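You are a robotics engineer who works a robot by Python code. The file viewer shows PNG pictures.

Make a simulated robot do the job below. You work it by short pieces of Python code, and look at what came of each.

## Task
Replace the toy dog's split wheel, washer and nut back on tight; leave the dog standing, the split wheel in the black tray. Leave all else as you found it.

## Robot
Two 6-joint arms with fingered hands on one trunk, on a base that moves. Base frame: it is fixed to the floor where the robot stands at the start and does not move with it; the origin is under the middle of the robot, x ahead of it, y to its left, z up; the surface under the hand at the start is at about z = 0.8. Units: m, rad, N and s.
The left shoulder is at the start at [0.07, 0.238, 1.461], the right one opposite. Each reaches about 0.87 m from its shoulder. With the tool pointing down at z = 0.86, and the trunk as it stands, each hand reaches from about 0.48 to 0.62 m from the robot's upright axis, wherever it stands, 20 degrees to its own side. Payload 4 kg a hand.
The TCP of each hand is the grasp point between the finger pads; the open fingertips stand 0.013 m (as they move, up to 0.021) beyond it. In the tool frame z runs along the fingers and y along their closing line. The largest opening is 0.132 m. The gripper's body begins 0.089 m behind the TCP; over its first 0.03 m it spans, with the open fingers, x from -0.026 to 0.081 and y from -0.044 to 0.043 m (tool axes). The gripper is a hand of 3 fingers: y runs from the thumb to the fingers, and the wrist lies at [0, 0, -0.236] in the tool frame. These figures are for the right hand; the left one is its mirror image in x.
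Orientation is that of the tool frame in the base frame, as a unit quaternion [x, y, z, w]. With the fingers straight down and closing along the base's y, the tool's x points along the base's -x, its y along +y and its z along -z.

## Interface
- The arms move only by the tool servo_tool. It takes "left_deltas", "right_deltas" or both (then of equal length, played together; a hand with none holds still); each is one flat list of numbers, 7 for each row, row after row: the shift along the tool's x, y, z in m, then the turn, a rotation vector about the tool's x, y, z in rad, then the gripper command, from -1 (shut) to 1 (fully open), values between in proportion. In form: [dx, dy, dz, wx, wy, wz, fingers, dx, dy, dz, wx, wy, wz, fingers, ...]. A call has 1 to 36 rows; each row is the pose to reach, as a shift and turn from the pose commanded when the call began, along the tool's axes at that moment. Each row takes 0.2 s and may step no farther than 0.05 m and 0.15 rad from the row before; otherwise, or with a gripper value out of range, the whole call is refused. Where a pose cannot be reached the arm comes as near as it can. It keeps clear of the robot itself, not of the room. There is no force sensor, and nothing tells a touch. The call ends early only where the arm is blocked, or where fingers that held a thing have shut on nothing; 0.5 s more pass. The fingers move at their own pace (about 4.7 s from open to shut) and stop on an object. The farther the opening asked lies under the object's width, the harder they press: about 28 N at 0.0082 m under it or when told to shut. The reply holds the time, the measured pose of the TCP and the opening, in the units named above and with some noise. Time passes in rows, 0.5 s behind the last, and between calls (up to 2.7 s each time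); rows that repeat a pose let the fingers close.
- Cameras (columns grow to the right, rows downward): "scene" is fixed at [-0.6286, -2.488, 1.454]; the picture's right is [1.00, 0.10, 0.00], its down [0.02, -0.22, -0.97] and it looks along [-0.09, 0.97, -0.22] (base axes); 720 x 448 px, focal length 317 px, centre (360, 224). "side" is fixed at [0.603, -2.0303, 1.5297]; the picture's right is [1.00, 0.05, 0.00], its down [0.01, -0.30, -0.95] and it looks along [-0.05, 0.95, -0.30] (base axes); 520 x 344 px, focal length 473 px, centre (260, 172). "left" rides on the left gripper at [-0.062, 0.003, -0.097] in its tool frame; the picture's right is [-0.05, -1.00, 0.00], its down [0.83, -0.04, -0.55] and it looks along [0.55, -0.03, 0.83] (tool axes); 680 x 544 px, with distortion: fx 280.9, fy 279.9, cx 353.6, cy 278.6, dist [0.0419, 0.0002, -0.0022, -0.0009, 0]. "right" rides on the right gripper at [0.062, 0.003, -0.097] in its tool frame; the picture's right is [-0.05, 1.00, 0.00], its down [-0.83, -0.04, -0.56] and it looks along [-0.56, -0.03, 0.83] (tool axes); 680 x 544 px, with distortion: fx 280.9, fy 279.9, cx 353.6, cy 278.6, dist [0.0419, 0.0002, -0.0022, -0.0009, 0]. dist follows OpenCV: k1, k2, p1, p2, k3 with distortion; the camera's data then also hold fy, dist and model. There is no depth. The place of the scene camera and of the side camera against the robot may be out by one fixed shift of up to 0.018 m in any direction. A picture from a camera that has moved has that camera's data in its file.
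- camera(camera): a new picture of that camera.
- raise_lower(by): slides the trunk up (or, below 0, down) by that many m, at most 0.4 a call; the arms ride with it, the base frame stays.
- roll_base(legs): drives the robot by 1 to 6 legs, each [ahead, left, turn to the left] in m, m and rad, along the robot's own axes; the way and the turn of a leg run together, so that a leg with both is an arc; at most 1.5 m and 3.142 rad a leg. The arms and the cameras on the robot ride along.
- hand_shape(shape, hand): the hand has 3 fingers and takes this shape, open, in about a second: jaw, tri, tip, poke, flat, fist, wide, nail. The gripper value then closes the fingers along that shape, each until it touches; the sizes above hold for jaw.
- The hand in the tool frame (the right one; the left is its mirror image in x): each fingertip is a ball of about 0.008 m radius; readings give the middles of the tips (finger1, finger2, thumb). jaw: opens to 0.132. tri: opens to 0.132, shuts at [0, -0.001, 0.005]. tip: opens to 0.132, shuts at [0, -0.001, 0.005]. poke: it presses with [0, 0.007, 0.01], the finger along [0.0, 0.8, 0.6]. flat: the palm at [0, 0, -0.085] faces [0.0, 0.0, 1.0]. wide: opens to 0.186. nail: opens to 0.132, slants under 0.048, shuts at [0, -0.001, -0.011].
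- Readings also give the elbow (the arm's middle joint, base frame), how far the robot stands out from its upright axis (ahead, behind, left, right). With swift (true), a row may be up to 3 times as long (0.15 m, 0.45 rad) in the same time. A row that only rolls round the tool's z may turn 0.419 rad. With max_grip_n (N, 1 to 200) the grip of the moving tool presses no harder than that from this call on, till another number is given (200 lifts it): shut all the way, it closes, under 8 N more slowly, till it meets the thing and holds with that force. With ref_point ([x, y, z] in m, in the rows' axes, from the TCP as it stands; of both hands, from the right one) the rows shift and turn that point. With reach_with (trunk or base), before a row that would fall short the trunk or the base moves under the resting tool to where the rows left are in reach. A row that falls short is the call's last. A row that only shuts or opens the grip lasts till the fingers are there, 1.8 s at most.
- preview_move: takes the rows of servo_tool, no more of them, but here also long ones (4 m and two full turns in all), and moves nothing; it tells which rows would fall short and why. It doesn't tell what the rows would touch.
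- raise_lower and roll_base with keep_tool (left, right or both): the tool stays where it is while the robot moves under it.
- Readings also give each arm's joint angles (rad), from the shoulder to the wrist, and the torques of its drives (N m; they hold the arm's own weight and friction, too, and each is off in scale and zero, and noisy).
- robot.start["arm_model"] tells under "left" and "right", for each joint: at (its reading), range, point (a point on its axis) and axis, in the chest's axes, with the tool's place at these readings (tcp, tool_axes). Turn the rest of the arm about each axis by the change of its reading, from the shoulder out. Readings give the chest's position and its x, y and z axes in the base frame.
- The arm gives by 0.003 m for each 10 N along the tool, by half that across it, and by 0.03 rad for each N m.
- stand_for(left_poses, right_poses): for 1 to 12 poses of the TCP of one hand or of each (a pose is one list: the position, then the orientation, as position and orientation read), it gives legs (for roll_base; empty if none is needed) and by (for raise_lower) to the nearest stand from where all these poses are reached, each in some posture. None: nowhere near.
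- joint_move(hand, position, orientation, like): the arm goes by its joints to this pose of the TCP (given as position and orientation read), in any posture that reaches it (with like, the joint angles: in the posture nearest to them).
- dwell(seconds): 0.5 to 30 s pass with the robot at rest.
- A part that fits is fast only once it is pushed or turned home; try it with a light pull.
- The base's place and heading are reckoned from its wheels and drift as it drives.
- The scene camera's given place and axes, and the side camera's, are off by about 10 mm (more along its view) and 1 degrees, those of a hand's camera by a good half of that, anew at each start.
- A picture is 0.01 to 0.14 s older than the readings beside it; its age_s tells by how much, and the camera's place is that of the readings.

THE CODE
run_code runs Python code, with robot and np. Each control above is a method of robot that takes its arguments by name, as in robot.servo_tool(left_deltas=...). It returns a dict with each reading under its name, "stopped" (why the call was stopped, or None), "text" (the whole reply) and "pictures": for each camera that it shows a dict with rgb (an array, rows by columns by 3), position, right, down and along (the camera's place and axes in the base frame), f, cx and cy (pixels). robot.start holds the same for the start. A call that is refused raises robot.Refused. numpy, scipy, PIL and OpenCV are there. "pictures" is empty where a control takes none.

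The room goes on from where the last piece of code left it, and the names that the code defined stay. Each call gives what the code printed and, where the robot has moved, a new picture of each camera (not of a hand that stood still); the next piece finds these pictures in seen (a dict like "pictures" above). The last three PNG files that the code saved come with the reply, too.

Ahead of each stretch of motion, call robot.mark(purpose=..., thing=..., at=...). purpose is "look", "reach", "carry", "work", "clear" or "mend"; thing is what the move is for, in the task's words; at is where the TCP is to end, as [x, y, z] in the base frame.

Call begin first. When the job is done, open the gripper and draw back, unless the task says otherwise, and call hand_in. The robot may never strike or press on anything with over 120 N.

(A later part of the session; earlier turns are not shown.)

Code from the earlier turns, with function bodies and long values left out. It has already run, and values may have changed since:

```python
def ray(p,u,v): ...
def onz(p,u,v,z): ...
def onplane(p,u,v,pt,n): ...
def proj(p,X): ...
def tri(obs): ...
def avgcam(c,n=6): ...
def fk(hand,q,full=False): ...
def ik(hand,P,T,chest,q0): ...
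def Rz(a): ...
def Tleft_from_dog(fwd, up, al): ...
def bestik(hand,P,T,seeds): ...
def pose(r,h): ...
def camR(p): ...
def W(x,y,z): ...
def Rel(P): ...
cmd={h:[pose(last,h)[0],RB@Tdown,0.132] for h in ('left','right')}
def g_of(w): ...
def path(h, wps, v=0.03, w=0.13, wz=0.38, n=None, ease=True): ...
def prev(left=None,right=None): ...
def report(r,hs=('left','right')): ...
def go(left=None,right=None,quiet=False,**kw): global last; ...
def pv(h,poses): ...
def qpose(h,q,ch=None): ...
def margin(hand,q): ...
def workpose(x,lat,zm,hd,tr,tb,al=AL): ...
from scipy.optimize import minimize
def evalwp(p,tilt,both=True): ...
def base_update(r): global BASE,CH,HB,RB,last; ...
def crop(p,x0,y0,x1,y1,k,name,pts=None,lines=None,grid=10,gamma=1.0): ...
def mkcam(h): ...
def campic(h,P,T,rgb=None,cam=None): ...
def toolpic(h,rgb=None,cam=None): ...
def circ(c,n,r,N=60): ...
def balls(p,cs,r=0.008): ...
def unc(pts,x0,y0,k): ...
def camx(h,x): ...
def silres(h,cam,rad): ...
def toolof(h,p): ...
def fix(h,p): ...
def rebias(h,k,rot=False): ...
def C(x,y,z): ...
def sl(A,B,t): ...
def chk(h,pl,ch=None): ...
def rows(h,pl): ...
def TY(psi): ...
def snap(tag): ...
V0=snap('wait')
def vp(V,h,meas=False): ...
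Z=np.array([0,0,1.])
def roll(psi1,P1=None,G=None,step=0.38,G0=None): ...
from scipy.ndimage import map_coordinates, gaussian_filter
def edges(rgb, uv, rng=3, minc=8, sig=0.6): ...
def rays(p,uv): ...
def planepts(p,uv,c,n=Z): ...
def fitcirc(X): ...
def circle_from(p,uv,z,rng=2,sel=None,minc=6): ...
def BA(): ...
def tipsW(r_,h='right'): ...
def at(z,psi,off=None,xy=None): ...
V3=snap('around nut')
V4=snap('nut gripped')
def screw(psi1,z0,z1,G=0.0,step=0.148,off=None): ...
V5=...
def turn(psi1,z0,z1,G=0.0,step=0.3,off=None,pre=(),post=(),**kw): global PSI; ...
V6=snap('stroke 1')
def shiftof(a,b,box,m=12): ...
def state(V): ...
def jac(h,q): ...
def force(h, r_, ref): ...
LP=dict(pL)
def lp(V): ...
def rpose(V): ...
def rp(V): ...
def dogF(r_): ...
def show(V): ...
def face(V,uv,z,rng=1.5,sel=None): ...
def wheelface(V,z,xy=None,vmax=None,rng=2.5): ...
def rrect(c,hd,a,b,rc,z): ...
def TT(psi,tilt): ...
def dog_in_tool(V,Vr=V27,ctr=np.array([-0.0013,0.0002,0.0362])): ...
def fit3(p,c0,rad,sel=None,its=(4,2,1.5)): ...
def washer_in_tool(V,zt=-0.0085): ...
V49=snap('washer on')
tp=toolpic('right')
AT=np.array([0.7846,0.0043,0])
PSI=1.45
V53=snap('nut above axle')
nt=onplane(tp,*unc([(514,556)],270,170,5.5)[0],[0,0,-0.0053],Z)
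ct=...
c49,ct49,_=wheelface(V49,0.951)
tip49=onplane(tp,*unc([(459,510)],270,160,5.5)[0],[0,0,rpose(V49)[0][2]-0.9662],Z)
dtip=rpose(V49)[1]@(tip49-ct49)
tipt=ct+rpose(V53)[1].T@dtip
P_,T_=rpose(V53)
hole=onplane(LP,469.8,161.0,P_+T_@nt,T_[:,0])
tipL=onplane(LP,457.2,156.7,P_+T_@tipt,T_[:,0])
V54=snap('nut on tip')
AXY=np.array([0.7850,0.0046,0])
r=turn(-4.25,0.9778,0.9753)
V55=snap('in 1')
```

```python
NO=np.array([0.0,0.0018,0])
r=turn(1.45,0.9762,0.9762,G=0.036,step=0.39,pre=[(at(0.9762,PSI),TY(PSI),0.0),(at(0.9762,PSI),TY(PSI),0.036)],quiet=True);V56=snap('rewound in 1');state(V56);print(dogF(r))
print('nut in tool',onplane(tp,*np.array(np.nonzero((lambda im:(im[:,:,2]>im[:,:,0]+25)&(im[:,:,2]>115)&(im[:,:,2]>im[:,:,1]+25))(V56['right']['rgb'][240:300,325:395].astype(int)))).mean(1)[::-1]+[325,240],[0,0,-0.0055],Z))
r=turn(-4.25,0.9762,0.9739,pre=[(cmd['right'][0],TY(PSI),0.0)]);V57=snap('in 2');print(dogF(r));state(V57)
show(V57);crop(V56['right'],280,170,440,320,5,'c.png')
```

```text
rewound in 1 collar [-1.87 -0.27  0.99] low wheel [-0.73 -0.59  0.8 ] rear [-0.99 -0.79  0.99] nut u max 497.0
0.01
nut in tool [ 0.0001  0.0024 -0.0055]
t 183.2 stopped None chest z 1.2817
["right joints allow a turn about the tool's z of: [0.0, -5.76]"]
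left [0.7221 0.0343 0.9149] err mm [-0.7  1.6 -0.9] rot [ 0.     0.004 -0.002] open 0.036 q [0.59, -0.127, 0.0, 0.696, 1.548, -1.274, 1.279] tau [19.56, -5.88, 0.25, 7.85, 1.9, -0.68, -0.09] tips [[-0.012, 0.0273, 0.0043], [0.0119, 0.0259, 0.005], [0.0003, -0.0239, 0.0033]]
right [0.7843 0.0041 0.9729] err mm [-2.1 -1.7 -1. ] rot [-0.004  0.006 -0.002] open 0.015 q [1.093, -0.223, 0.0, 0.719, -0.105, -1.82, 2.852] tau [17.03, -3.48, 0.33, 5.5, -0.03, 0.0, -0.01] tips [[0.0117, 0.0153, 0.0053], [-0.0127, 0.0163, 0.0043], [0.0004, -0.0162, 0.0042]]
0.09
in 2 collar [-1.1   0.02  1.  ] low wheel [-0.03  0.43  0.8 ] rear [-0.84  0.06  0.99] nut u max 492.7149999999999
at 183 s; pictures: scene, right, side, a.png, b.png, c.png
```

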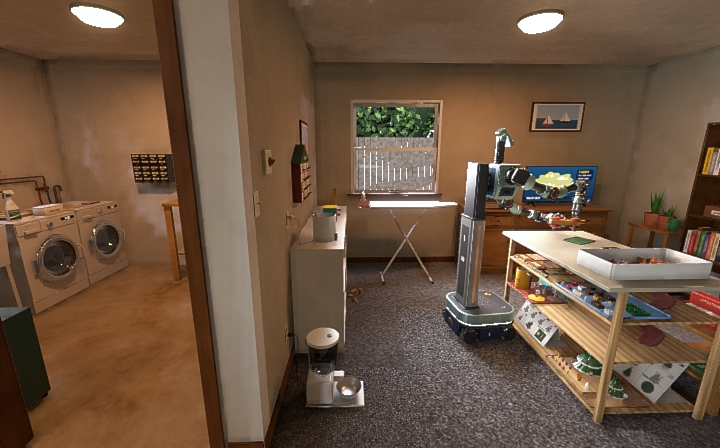

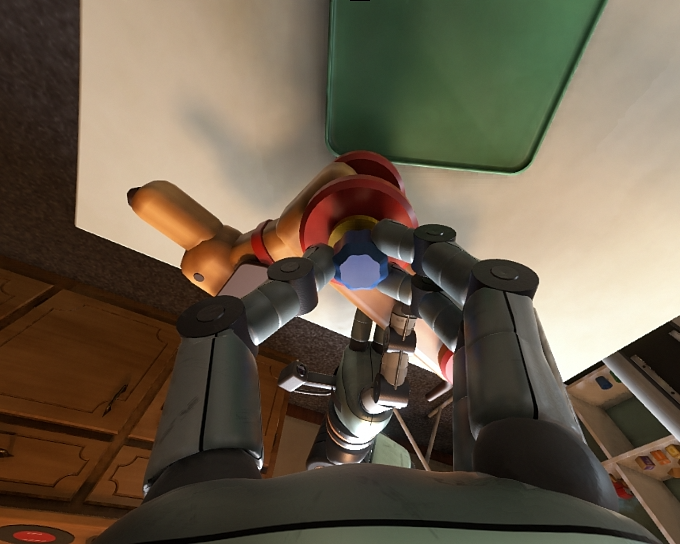

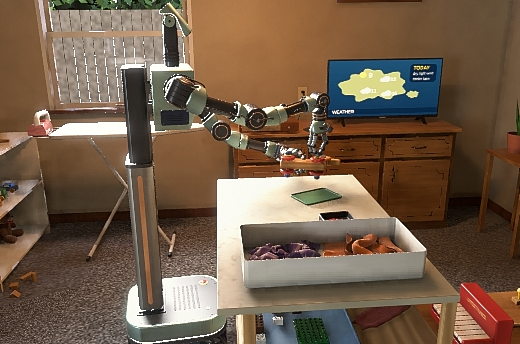

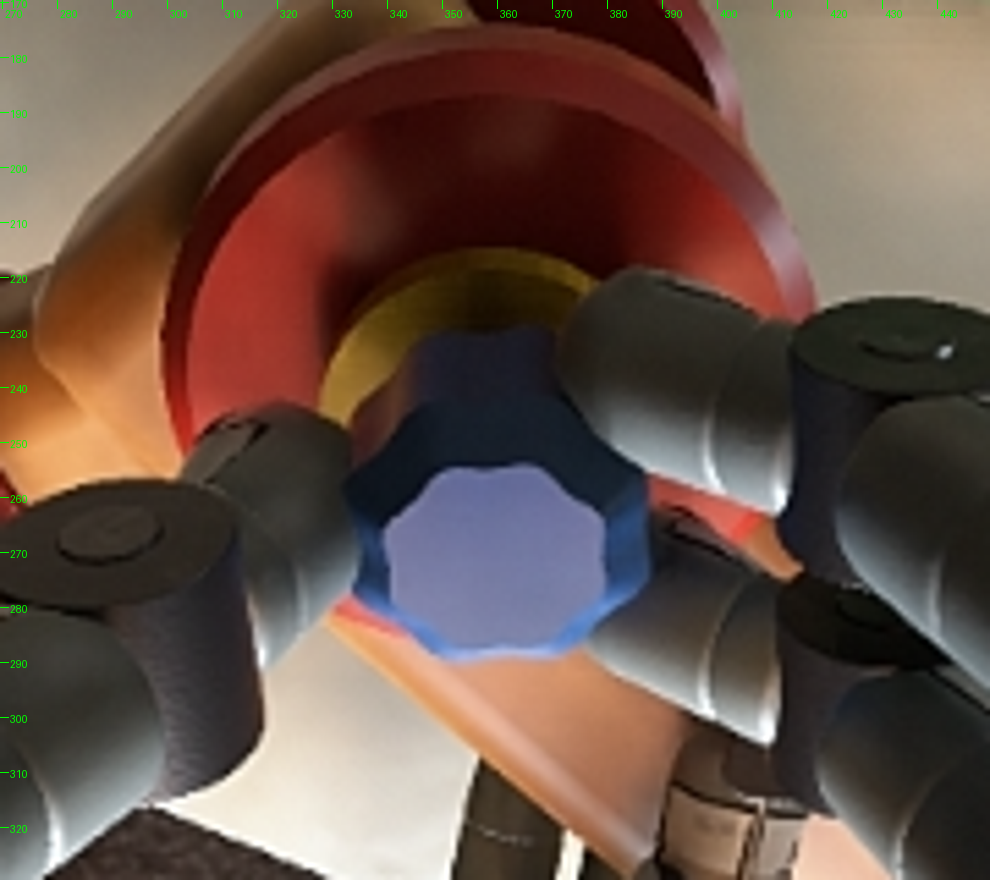

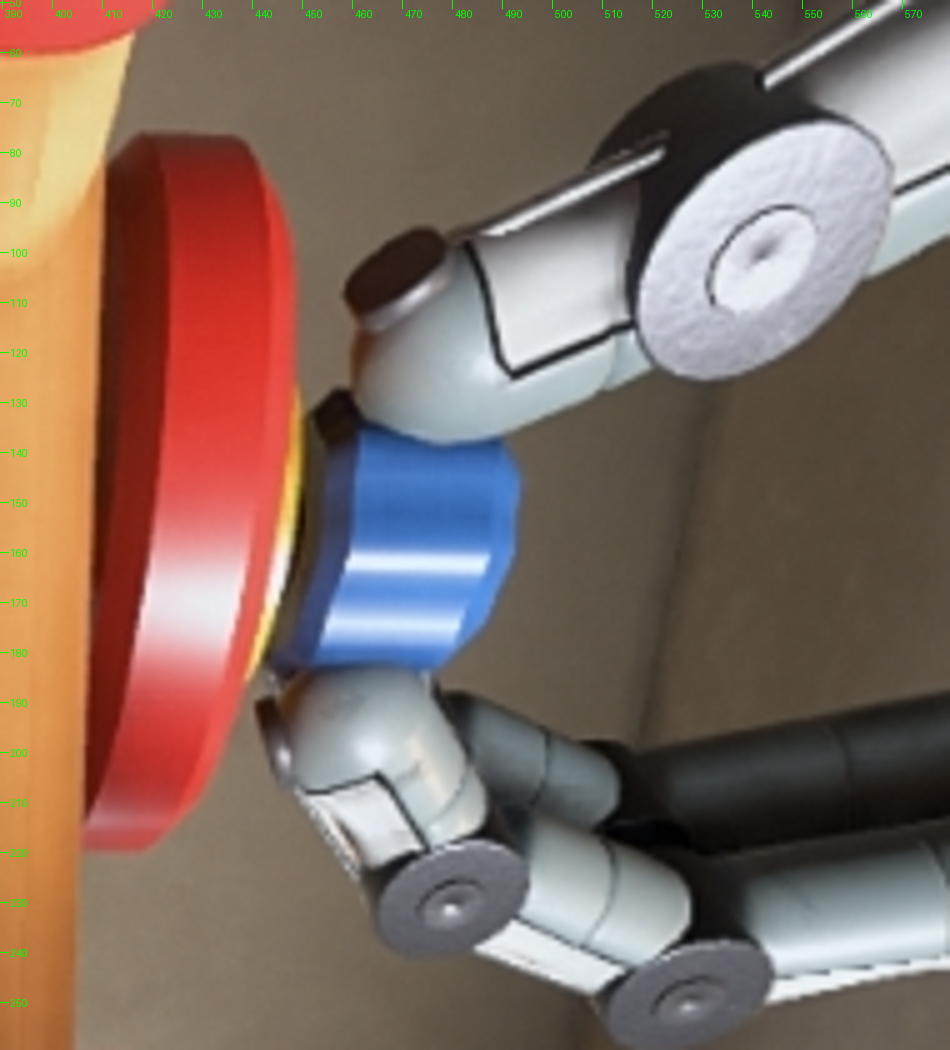

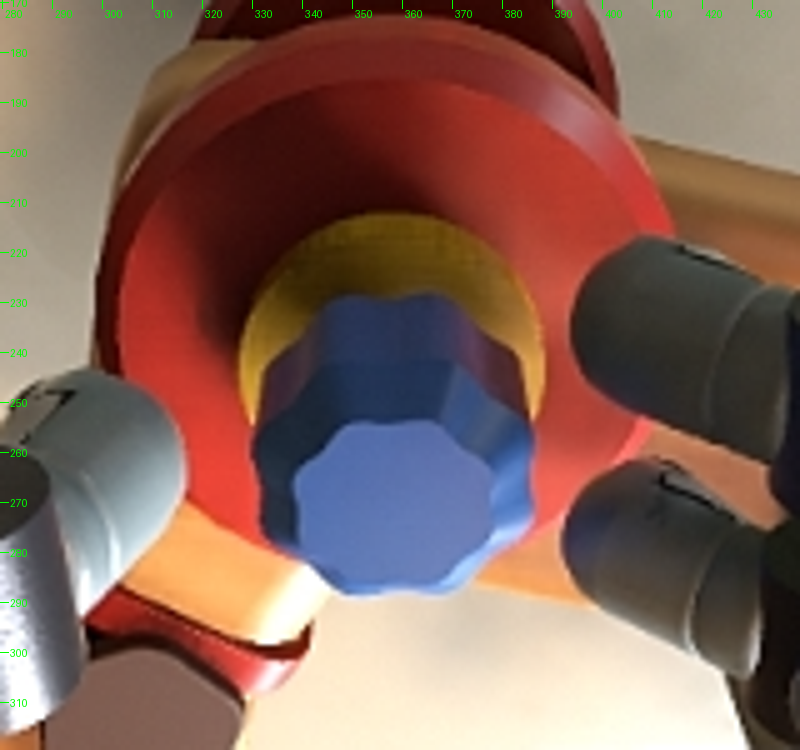

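```python
r=turn(1.45,0.9740,0.9742,G=0.036,step=0.39,pre=[(cmd['right'][0],TY(PSI),0.036)],quiet=True);V58=snap('rewound in 2');state(V58);print(dogF(r))
r=turn(-4.25,0.9742,0.9719,pre=[(cmd['right'][0],TY(PSI),0.0)]);V59=snap('in 3');print(dogF(r));state(V59)
show(V59)
```

```text
rewound in 2 collar [-1.44 -0.15  0.99] low wheel [-0.47  0.12  0.8 ] rear [-0.3  -0.74  0.99] nut u max 493.0
0.11
t 193.2 stopped None chest z 1.2817
["right joints allow a turn about the tool's z of: [0.0, -5.76]"]
left [0.7221 0.0343 0.9149] err mm [-0.7  1.6 -0.9] rot [ 0.     0.006 -0.003] open 0.0359 q [0.59, -0.127, 0.0, 0.696, 1.546, -1.274, 1.279] tau [19.06, -5.62, 0.22, 7.66, 1.91, -0.75, -0.18] tips [[-0.012, 0.0273, 0.0043], [0.0119, 0.0259, 0.005], [0.0003, -0.0239, 0.0033]]
right [0.7861 0.0064 0.9715] err mm [-0.3  0.6 -0.4] rot [ 0.002  0.004 -0.   ] open 0.0153 q [1.089, -0.223, 0.0, 0.717, -0.103, -1.815, 2.85] tau [17.17, -2.09, 0.53, 6.28, -0.03, -0.07, -0.09] tips [[0.0122, 0.0159, 0.0044], [-0.0107, 0.0167, 0.0055], [-0.0002, -0.0162, 0.0033]]
0.22
in 3 collar [-1.03 -0.11  1.  ] low wheel [-0.1   0.52  0.8 ] rear [0.07 0.02 1.  ] nut u max 488.0
at 193 s; pictures: scene, side, a.png, b.png
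```

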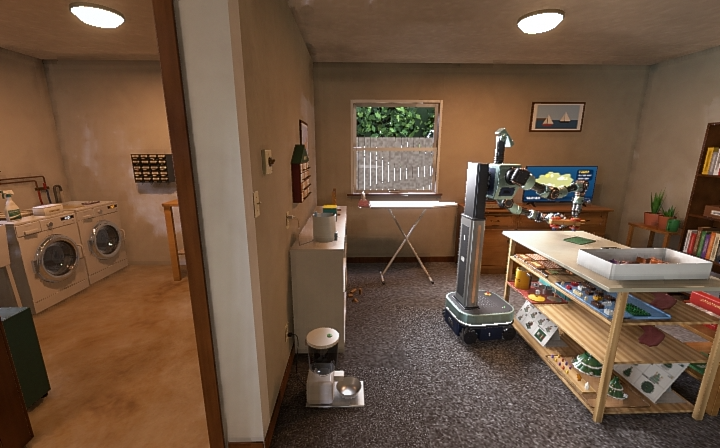

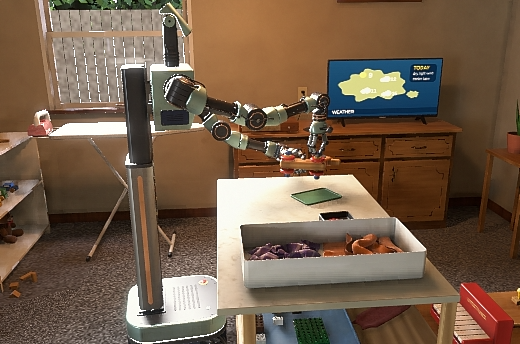

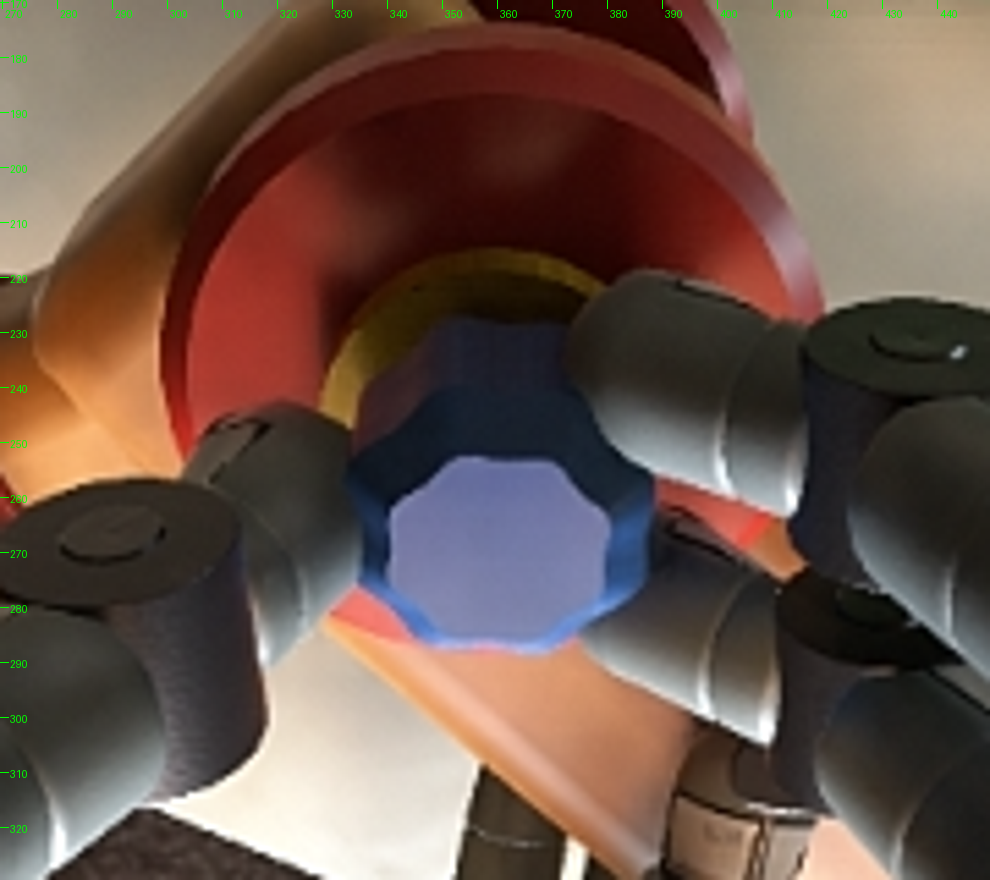

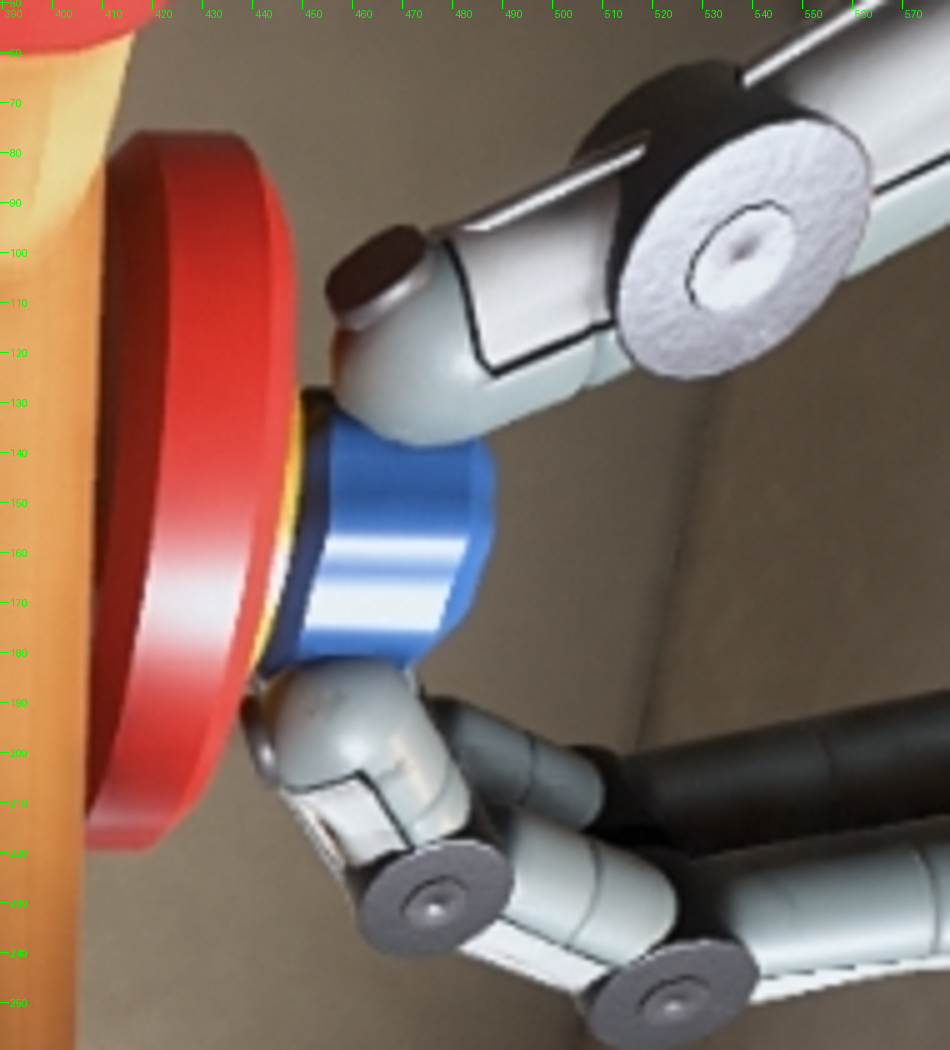

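```python
def lobes(V):
    tp=toolpic('right',V['right']['rgb']);im=gaussian_filter(np.sqrt(tp['rgb'].astype(float)*255),(0.6,0.6,0));th=np.linspace(0,2*np.pi,96,endpoint=False)
    def score(x):
        rr=0.0091+0.00035*np.cos(8*(th-x[2]));v=[]
        for d in (-0.0004,0.0004):
            q=proj(tp,np.c_[x[0]+(rr+d)*np.cos(th),x[1]+(rr+d)*np.sin(th),np.full(96,-0.0055)]);v.append(np.stack([map_coordinates(im[:,:,c],[q[:,1],q[:,0]],order=1) for c in range(3)],1))
        return -np.sqrt(np.linalg.norm(v[0]-v[1],axis=1)).mean()
    x0=min(([a,b,c] for a in np.arange(-0.0015,0.0021,0.0005) for b in np.arange(0.0,0.0036,0.0005) for c in np.radians([0,11,22,34])),key=score)
    x=minimize(lambda y:score(y*[0.001,0.001,0.1]),np.array(x0)/[0.001,0.001,0.1],method='Nelder-Mead',options=dict(initial_simplex=np.array(x0)/[0.001,0.001,0.1]+np.r_[np.zeros((1,3)),np.diag([.3,.3,.8])])).x*[0.001,0.001,0.1]
    return round(float(np.degrees(x[2])%45),1),(x[:2]*1000).round(1)
print([(V['tag'],lobes(V)) for V in (V3,V4,V5,V6,V59)])
r=turn(-0.35,0.9719,0.9719,G=0.036,step=0.39,pre=[(cmd['right'][0],TY(PSI),0.036)],quiet=True);V60=snap('rewound in 3');state(V60);print(lobes(V60))
r=go(right=[(cmd['right'][0],TY(PSI),0.0)],quiet=True,max_grip_n=200);V61=snap('firm grip');print(r['right_opening'],lobes(V61))
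def line(V):
    r_=V['r'];print('psi %.2f'%PSI,'tau7',r_['right_joint torques'][6],'q7',r_['right_joint angles'][6],'open',r_['right_opening'],'left tau',r_['left_joint torques'][4:],'lobes',lobes(V),'F',dogF(r_));state(V)
r=turn(-1.95,0.9719,0.9713,quiet=True);V=snap('home a');line(V)
for k in range(5):
    if r['right_joint torques'][6]>0.05: break
    z=cmd['right'][0][2];r=turn(PSI-0.28,z,z-0.0001,step=0.148,quiet=True);V=snap('home %d'%k);line(V)
show(V)
```

```text
[('around nut', (7.9, array([-0.1,  1.1]))), ('nut gripped', (9.2, array([0.4, 2. ]))), ('quarter', (17.6, array([-0. ,  2.1]))), ('stroke 1', (16.7, array([-0.2,  2.2]))), ('in 3', (29.0, array([-0.1,  1.4])))]
rewound in 3 collar [-0.79 -0.13  1.  ] low wheel [-0.47  0.12  0.8 ] rear [ 0.85 -0.5   0.99] nut u max 485.125
(26.1, array([-0.4,  1.1]))
0.0146 (25.5, array([-0.7,  1.9]))
psi -1.95 tau7 -0.02 q7 0.548 open 0.0146 left tau [1.6, -1.03, -0.22] lobes (22.5, array([-0.5,  2. ])) F 1.32
home a collar [-1.18 -0.32  0.99] low wheel [-0.06  0.85  0.8 ] rear [0.96 0.39 0.99] nut u max 486.0
psi -2.23 tau7 0.16 q7 0.822 open 0.0143 left tau [1.61, -1.12, -0.19] lobes (19.5, array([-0.7,  2.1])) F 0.73
home 0 collar [-2.25 -0.4   0.99] low wheel [0.02 2.07 0.8 ] rear [1.03 1.7  0.98] nut u max 485.92999999999995
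at 201 s; pictures: scene, right, side, a.png, b.png
```

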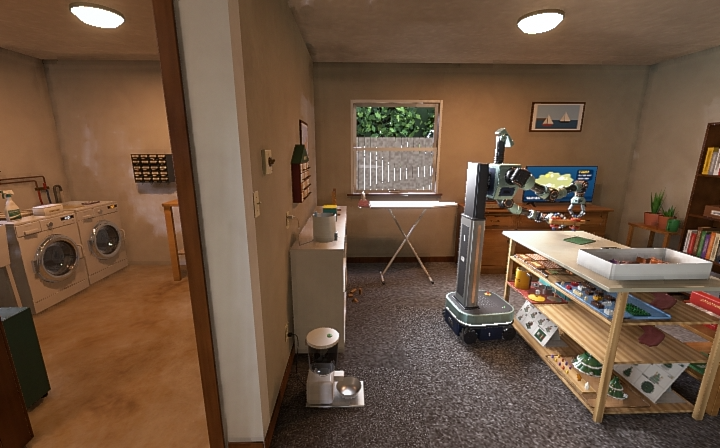

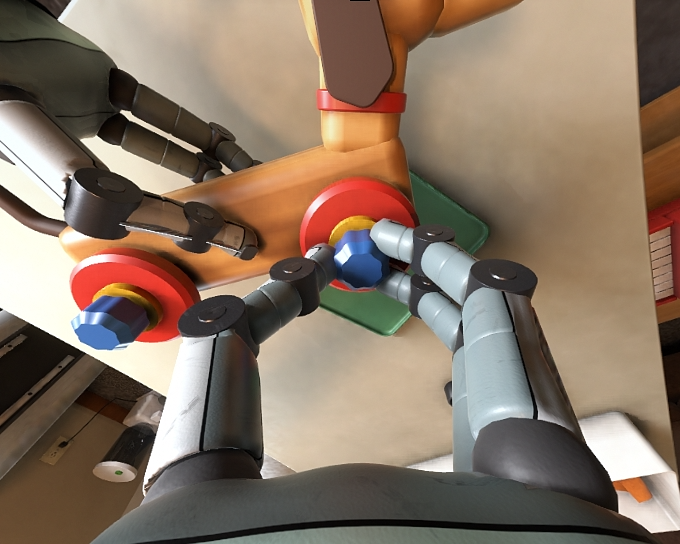

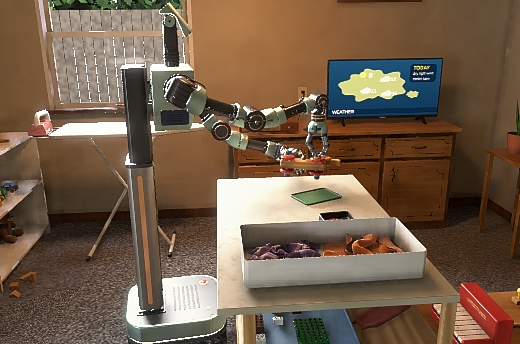

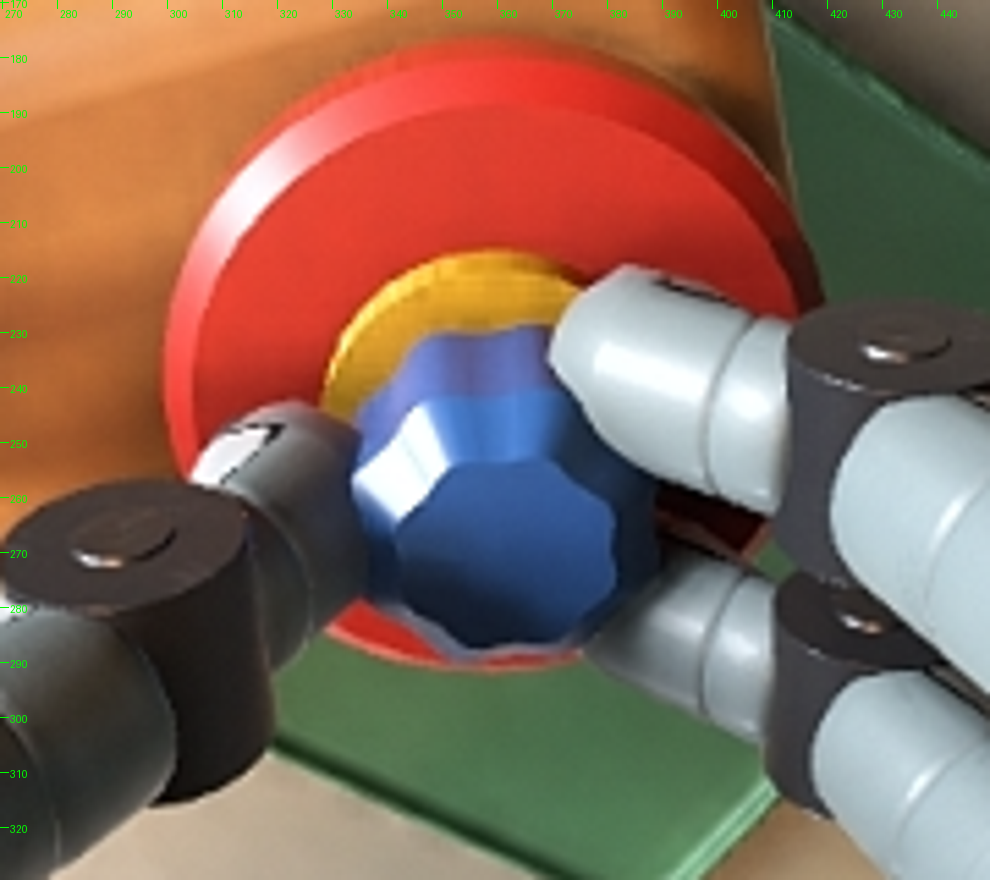

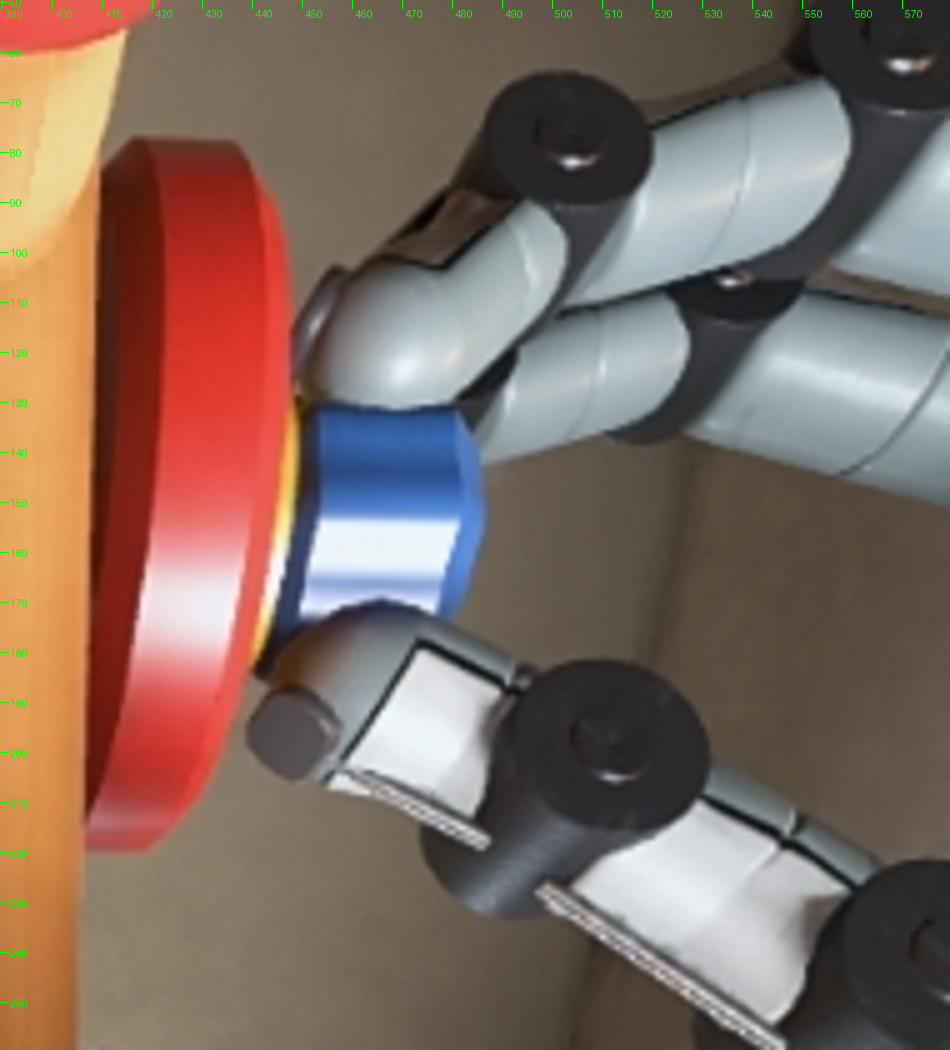

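```python
for k in range(2):
    z=cmd['right'][0][2];r=turn(PSI-0.13,z,z-0.0001,step=0.148,quiet=True);V=snap('tight %d'%k);line(V);print('nut phase',(-np.degrees(PSI)+lobes(V)[0])%45,'was 23.5')
    if r['right_joint torques'][6]>0.36: break
show(V)
```

```text
psi -2.36 tau7 0.13 q7 0.955 open 0.014 left tau [1.38, -1.21, -0.19] lobes (19.0, array([-0.8,  2. ])) F 1.35
tight 0 collar [-2.47 -0.36  0.98] low wheel [0.22 2.8  0.79] rear [1.52 2.28 0.96] nut u max 485.0
nut phase 19.21803965087429 was 23.5
psi -2.49 tau7 0.19 q7 1.08 open 0.0141 left tau [1.57, -1.3, -0.27] lobes (15.4, array([-1.3,  2.2])) F 0.97
tight 1 collar [-3.12 -0.1   0.97] low wheel [0.56 4.8  0.79] rear [1.44 3.34 0.93] nut u max 484.0
nut phase 23.06649098757498 was 23.5
at 202 s; pictures: scene, right, side, a.png, b.png
```

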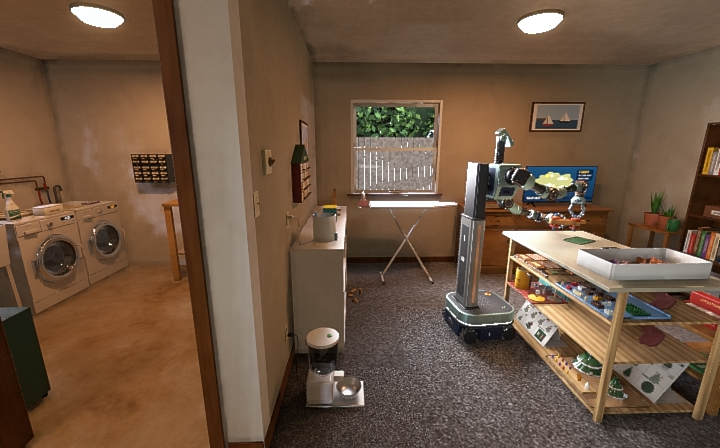

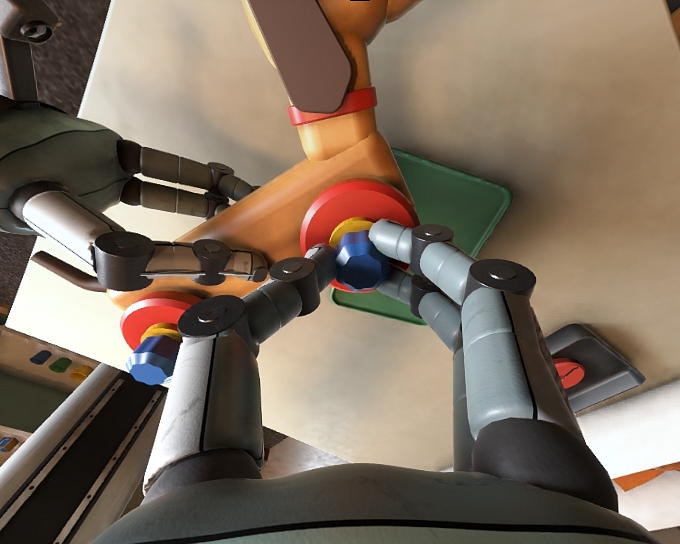

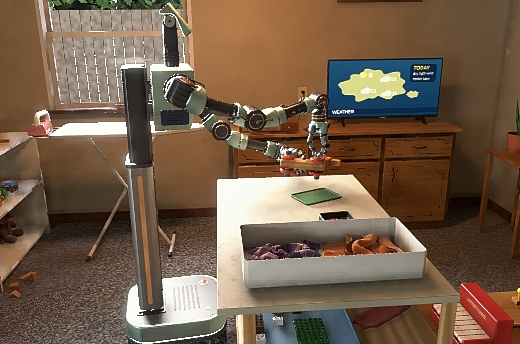

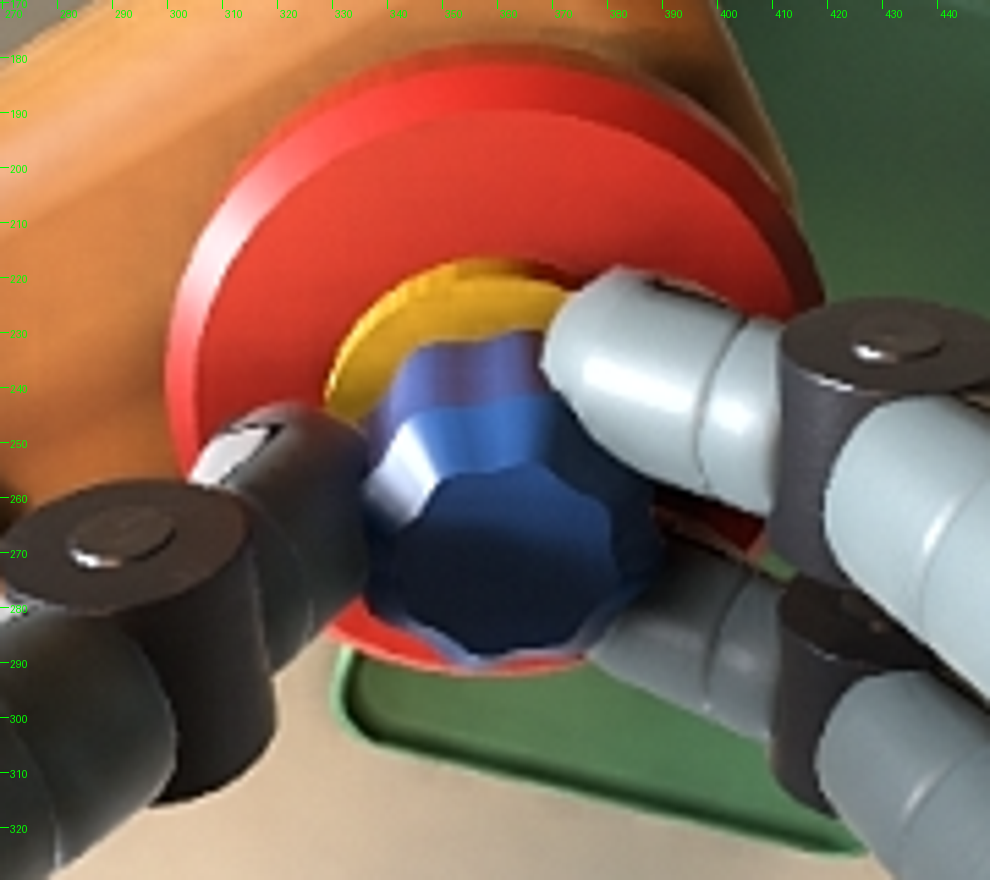

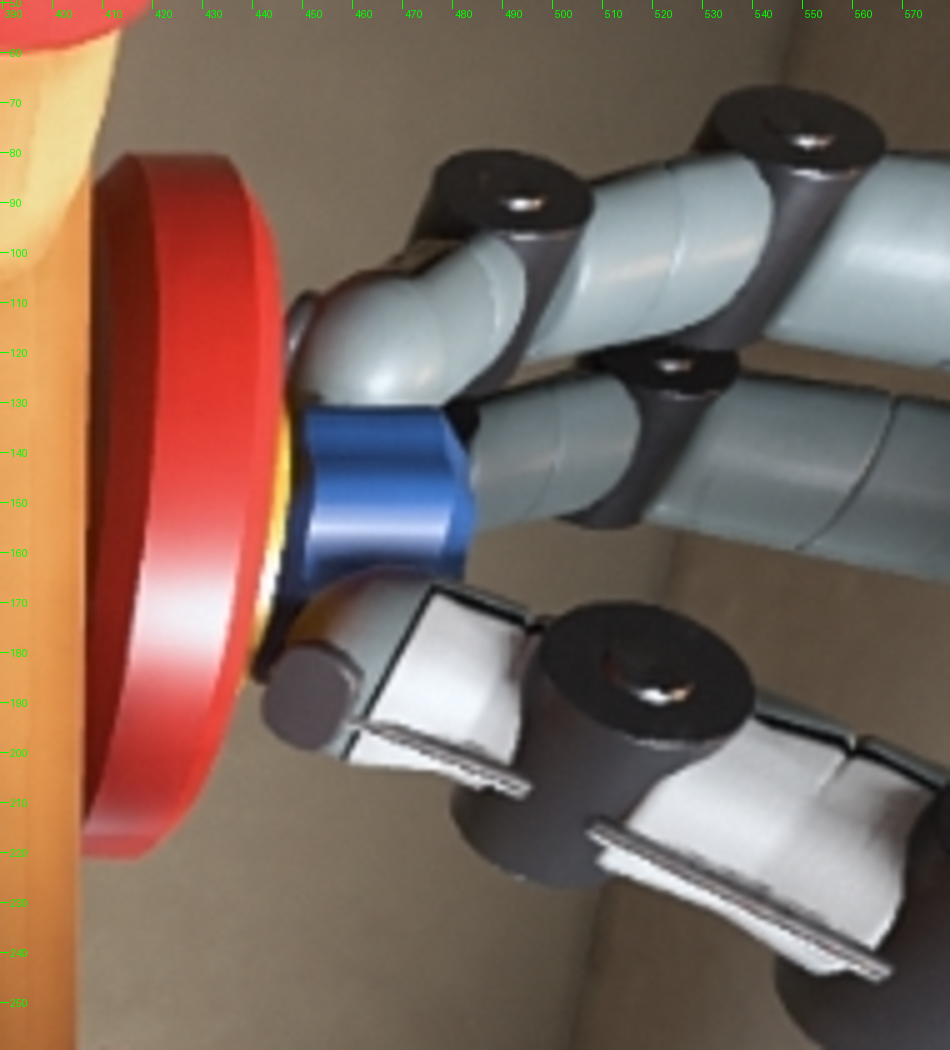

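```python
ph0=23.07
for k in range(3):
    z=cmd['right'][0][2];r=turn(PSI-0.12,z,z,step=0.148,quiet=True);V=snap('snug %d'%k);line(V);ph=(-np.degrees(PSI)+lobes(V)[0])%45;print('nut phase',ph)
    s_=shiftof(V0['left']['rgb'],V['left']['rgb'],(218,65,310,225))
    if r['right_joint torques'][6]>0.32 or ph-ph0<2.0 or s_ is None or abs(s_[1])>8: break
    ph0=ph
show(V)
```

```text
psi -2.61 tau7 0.28 q7 1.201 open 0.0146 left tau [1.45, -1.36, -0.29] lobes (10.3, array([-2.1,  2.6])) F 1.16
snug 0 collar [-3.13  0.36  0.95] low wheel [0.99 6.85 0.78] rear [1.39 3.91 0.87] nut u max 482.0
nut phase 24.841984529144867
at 202 s; pictures: scene, right, side, a.png, b.png
```

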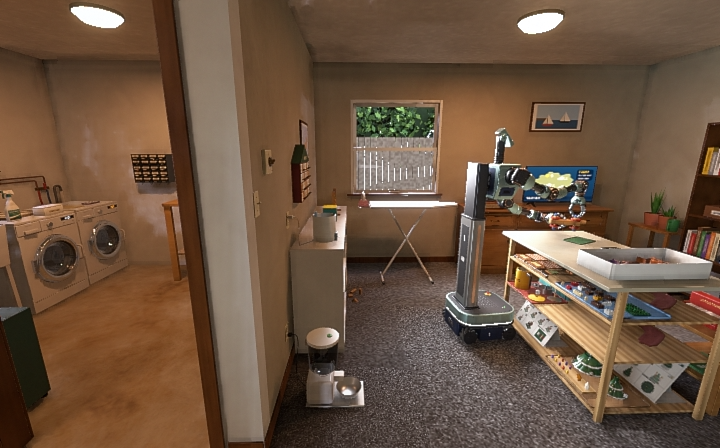

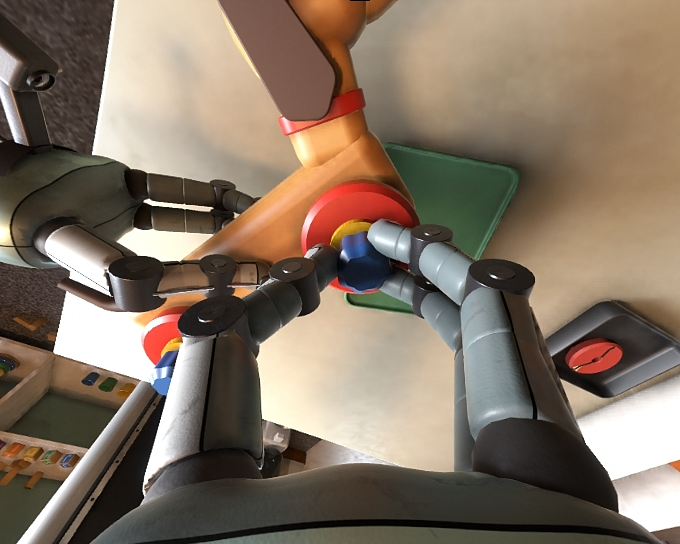

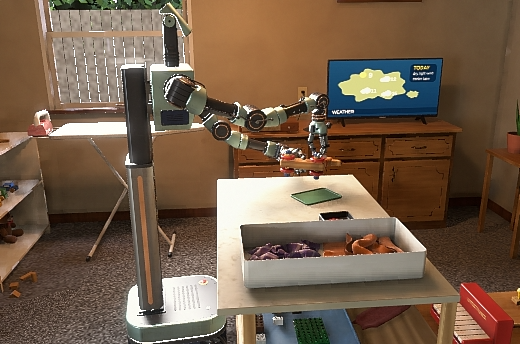

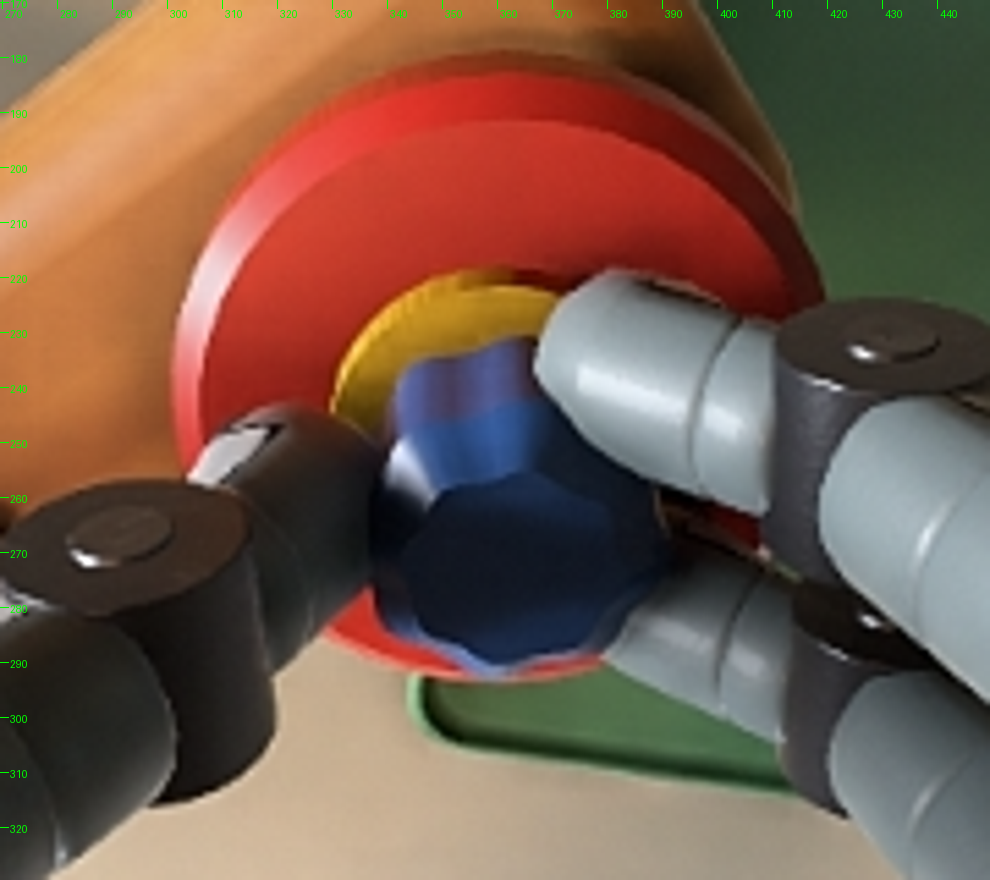

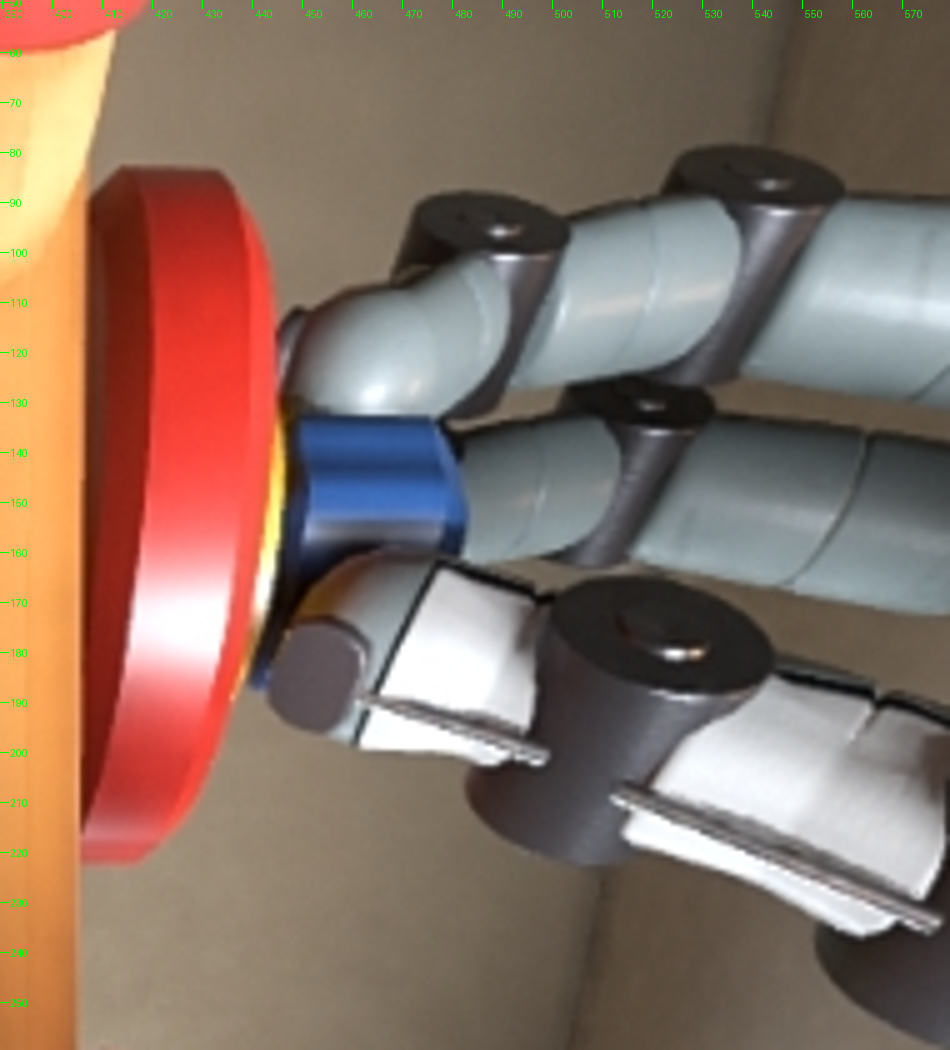

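```python
robot.mark(purpose='clear',thing='nut',at=[float(x) for x in at(1.005,PSI)])
r=go(right=[(cmd['right'][0],TY(PSI),0.042)]+[(at(z,PSI),TY(PSI),g) for z,g in ((0.978,0.045),(0.992,0.048),(1.005,0.05))]);V62=snap('nut tight');state(V62);print(dogF(r))
crop(V62['right'],295,150,420,275,8,'a.png');crop(V62['left'],390,60,560,240,5,'b.png');crop(V62['left'],0,0,680,544,1.3,'c.png',grid=0)
```

```text
t 204.6 stopped None chest z 1.2817
["right joints allow a turn about the tool's z of: [1.745, -4.189]"]
left [0.7216 0.0342 0.9153] err mm [-1.2  1.5 -0.5] rot [-0.     0.007 -0.002] open 0.0363 q [0.59, -0.127, 0.0, 0.698, 1.546, -1.272, 1.281] tau [19.57, -5.94, 0.29, 7.89, 1.88, -0.76, -0.15] tips [[-0.0123, 0.0257, 0.0048], [0.0119, 0.0259, 0.005], [0.0003, -0.0239, 0.0033]]
right [0.7829 0.0075 1.0049] err mm [-0.8  1.6 -0.1] rot [-0.002  0.006  0.   ] open 0.0492 q [1.114, -0.23, 0.0, 0.777, -0.106, -1.901, 1.208] tau [17.22, -2.96, 0.58, 5.79, -0.12, 0.03, -0.07] tips [[0.0123, 0.0331, 0.0052], [-0.0122, 0.0329, 0.0053], [0.0005, -0.0337, 0.0041]]
nut tight collar [-0.79 -0.11  1.  ] low wheel [-0.57  0.39  0.8 ] rear [1.98 0.36 0.99] nut u max 486.0
0.11
at 205 s; pictures: scene, right, side, a.png, b.png, c.png
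```

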